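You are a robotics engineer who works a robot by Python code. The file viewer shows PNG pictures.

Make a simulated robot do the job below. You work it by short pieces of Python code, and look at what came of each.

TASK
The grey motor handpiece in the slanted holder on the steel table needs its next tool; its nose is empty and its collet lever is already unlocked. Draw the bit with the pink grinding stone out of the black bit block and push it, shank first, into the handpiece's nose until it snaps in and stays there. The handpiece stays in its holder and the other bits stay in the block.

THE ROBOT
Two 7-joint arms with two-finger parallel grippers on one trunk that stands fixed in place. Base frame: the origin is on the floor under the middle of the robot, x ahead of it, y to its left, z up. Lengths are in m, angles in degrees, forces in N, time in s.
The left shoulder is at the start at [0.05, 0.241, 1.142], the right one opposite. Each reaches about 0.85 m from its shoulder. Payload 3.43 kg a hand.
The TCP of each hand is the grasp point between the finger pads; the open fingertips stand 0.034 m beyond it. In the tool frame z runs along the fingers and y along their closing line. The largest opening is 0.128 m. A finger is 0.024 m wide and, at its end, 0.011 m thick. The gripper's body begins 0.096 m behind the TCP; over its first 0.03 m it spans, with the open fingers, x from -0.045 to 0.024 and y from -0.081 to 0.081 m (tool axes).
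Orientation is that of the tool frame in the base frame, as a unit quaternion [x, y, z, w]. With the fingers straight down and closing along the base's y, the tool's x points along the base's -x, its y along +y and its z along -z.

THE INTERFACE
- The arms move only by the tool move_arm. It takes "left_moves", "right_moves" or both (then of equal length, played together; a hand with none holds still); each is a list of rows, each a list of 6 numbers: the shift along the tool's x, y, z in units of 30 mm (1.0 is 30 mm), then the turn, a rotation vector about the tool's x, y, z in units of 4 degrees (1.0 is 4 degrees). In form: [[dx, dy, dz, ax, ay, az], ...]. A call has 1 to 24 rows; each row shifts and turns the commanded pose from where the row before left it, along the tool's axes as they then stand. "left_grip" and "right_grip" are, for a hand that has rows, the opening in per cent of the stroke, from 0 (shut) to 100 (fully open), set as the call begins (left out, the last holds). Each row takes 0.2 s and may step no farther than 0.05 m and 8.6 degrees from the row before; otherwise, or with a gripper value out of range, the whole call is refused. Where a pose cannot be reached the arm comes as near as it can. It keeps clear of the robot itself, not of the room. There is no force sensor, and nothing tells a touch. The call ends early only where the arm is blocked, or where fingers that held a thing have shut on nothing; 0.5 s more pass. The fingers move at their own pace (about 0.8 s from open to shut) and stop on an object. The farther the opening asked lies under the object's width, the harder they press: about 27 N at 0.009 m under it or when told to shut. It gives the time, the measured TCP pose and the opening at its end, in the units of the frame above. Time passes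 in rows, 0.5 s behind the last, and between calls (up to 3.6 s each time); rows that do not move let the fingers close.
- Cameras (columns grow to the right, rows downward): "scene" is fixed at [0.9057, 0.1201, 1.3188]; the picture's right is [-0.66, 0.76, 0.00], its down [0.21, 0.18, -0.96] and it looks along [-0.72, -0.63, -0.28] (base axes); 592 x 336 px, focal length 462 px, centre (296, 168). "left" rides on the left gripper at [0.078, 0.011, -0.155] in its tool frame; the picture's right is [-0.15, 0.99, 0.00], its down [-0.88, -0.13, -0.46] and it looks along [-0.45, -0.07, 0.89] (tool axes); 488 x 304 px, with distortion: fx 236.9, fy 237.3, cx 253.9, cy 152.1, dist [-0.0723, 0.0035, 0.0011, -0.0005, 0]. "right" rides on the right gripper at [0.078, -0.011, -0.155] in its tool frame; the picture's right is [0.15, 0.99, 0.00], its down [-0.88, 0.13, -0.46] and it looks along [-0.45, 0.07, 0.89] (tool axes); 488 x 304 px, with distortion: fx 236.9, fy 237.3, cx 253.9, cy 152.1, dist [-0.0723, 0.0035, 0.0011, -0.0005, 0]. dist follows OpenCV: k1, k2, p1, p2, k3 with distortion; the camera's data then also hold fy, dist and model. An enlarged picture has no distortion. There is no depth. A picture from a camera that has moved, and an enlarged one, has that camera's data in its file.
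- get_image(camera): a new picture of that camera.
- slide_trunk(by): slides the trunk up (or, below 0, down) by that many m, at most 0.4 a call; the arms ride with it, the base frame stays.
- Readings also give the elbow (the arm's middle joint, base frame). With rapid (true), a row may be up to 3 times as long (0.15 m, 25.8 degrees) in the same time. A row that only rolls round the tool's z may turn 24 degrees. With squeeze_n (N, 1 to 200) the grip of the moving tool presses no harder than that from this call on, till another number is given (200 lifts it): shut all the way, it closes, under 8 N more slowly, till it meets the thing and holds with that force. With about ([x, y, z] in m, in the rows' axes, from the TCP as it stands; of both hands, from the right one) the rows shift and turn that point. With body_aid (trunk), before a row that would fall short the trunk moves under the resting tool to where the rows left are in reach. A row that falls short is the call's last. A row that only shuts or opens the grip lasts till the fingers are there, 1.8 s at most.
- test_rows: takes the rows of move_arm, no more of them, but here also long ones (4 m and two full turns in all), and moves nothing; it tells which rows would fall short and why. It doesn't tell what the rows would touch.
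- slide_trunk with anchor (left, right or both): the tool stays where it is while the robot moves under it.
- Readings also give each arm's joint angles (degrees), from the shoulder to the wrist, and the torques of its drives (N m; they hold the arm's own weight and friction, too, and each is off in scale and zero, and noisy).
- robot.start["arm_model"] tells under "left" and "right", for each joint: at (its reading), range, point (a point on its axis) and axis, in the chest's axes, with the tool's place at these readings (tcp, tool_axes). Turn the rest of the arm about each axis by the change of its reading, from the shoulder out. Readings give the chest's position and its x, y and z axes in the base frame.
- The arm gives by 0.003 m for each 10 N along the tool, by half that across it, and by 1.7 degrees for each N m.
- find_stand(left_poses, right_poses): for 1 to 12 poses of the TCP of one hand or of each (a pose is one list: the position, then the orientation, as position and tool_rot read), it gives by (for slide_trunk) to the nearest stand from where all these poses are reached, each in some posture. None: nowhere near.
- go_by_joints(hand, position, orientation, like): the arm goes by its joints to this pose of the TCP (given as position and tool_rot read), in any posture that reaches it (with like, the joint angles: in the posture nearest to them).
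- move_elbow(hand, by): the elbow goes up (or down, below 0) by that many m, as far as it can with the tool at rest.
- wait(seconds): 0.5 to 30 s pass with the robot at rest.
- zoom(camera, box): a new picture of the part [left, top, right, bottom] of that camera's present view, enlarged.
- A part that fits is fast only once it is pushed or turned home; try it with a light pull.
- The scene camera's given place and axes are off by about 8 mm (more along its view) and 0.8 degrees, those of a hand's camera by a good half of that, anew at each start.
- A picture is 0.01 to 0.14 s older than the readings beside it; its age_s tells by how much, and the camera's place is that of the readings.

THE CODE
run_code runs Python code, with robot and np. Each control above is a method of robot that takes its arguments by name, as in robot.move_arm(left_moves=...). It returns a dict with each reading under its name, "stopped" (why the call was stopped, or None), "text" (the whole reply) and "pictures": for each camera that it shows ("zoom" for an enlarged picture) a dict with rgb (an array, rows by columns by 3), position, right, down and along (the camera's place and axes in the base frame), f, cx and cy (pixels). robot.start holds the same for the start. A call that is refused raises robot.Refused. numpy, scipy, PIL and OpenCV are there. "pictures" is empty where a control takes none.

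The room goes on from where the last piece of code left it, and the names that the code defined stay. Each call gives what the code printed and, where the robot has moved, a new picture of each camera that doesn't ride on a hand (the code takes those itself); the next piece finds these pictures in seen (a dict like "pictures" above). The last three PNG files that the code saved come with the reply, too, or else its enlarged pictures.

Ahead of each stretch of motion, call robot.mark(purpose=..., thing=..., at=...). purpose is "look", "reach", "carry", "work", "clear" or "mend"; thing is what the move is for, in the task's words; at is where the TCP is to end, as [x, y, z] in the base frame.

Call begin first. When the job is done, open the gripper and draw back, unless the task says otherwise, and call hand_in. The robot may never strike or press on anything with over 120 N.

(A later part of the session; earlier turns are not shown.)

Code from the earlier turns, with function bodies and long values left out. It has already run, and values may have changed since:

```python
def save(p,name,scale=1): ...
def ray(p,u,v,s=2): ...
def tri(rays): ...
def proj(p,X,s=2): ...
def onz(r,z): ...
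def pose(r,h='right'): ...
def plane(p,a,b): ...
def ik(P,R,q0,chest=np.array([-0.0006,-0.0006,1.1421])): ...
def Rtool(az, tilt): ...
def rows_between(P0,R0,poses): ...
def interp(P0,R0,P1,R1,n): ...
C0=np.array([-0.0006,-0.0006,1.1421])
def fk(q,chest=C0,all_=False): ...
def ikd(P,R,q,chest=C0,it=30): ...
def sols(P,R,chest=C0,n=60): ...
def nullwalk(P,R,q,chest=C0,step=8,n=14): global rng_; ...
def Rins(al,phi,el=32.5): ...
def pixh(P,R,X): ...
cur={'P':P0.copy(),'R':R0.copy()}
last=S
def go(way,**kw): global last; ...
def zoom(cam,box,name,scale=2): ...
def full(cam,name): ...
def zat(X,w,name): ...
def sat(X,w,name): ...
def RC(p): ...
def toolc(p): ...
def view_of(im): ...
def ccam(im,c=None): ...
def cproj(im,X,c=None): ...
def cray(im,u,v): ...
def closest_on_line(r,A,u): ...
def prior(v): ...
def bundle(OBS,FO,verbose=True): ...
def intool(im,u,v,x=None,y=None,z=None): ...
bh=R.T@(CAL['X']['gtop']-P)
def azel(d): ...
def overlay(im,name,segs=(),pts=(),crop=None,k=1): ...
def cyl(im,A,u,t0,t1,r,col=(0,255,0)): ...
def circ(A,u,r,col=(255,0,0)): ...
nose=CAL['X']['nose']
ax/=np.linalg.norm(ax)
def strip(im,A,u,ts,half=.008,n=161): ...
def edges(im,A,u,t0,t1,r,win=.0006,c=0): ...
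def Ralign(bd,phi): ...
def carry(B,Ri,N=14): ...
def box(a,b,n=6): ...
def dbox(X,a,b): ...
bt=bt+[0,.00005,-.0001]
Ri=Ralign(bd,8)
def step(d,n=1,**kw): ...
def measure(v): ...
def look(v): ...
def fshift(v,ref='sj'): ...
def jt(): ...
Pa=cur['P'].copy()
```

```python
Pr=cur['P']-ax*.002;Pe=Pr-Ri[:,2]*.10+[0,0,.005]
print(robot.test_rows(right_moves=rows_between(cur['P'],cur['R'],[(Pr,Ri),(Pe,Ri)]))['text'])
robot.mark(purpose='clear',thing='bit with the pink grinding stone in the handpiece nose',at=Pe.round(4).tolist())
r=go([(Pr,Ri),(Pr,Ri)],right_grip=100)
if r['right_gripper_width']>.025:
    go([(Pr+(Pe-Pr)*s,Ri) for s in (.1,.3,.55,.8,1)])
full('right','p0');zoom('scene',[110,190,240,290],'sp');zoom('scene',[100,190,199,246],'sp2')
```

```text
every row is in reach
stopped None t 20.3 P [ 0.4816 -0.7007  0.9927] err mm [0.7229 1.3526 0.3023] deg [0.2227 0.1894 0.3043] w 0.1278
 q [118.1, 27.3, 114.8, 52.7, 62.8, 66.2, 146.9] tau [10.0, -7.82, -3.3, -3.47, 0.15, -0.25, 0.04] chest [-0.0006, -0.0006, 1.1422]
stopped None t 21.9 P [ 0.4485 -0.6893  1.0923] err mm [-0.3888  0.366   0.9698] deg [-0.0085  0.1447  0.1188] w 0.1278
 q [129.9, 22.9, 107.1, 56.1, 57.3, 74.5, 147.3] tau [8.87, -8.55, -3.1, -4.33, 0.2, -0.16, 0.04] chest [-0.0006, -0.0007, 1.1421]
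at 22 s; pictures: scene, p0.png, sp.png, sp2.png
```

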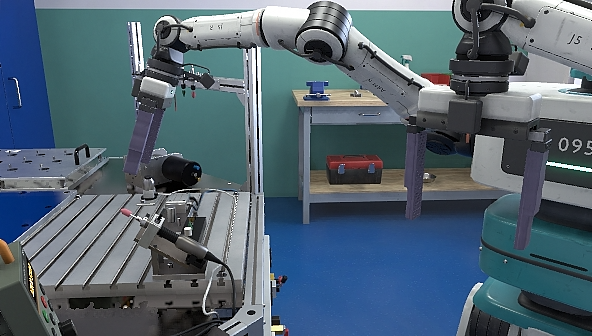

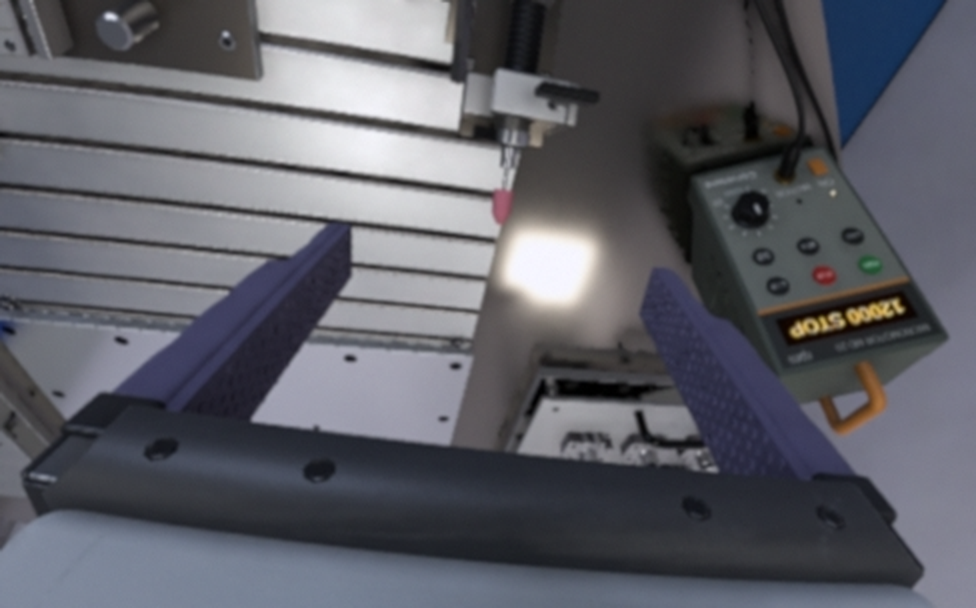

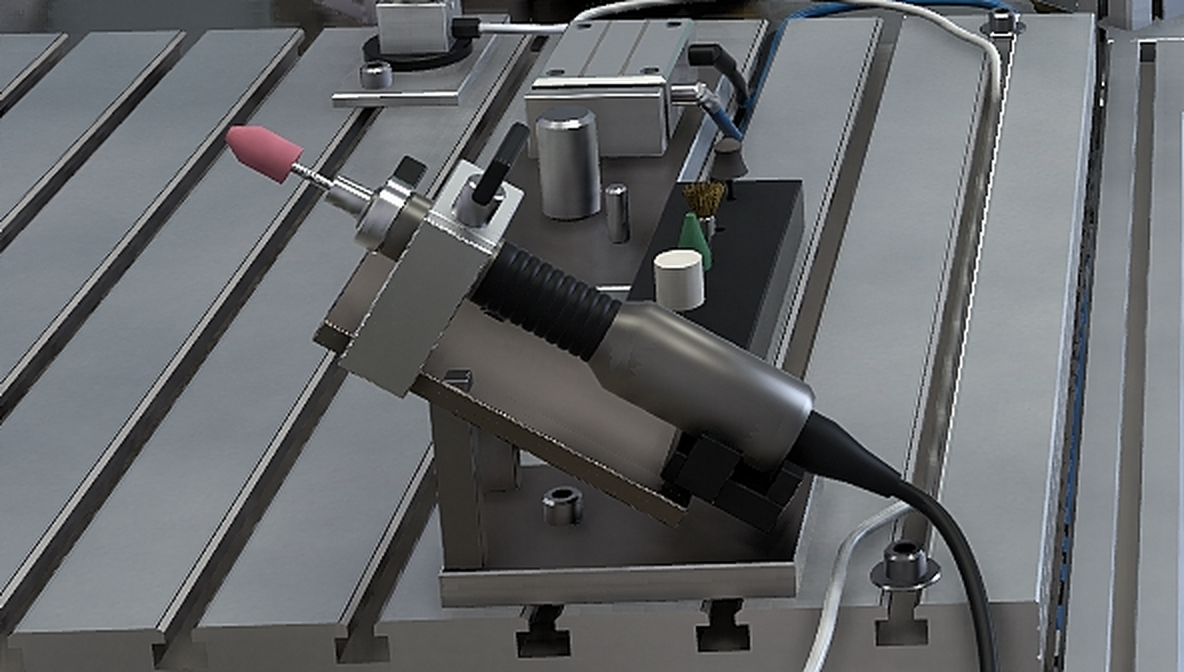

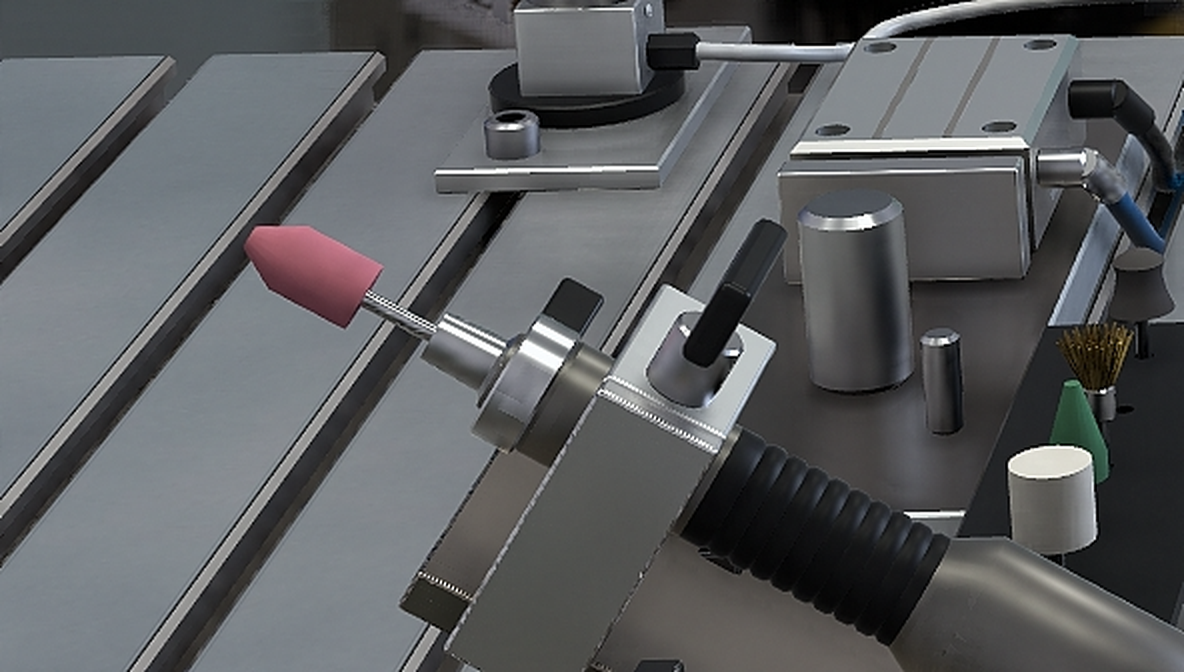

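```python
print('stone base',np.array(closest_on_line(cray('sp2',365,296),nose,ax))*1000,'stone tip',np.array(closest_on_line(cray('sp2',248,236),nose,ax))*1000,'bit length',np.linalg.norm(bt-bh)*1000)
```

```text
stone base [12.801  -0.5618] stone tip [34.0491 -0.3167] bit length 47.81226449010687
at 22 s; pictures: none, as the robot has not moved
```

Request:
hand_in()

```text
Handed in.
```

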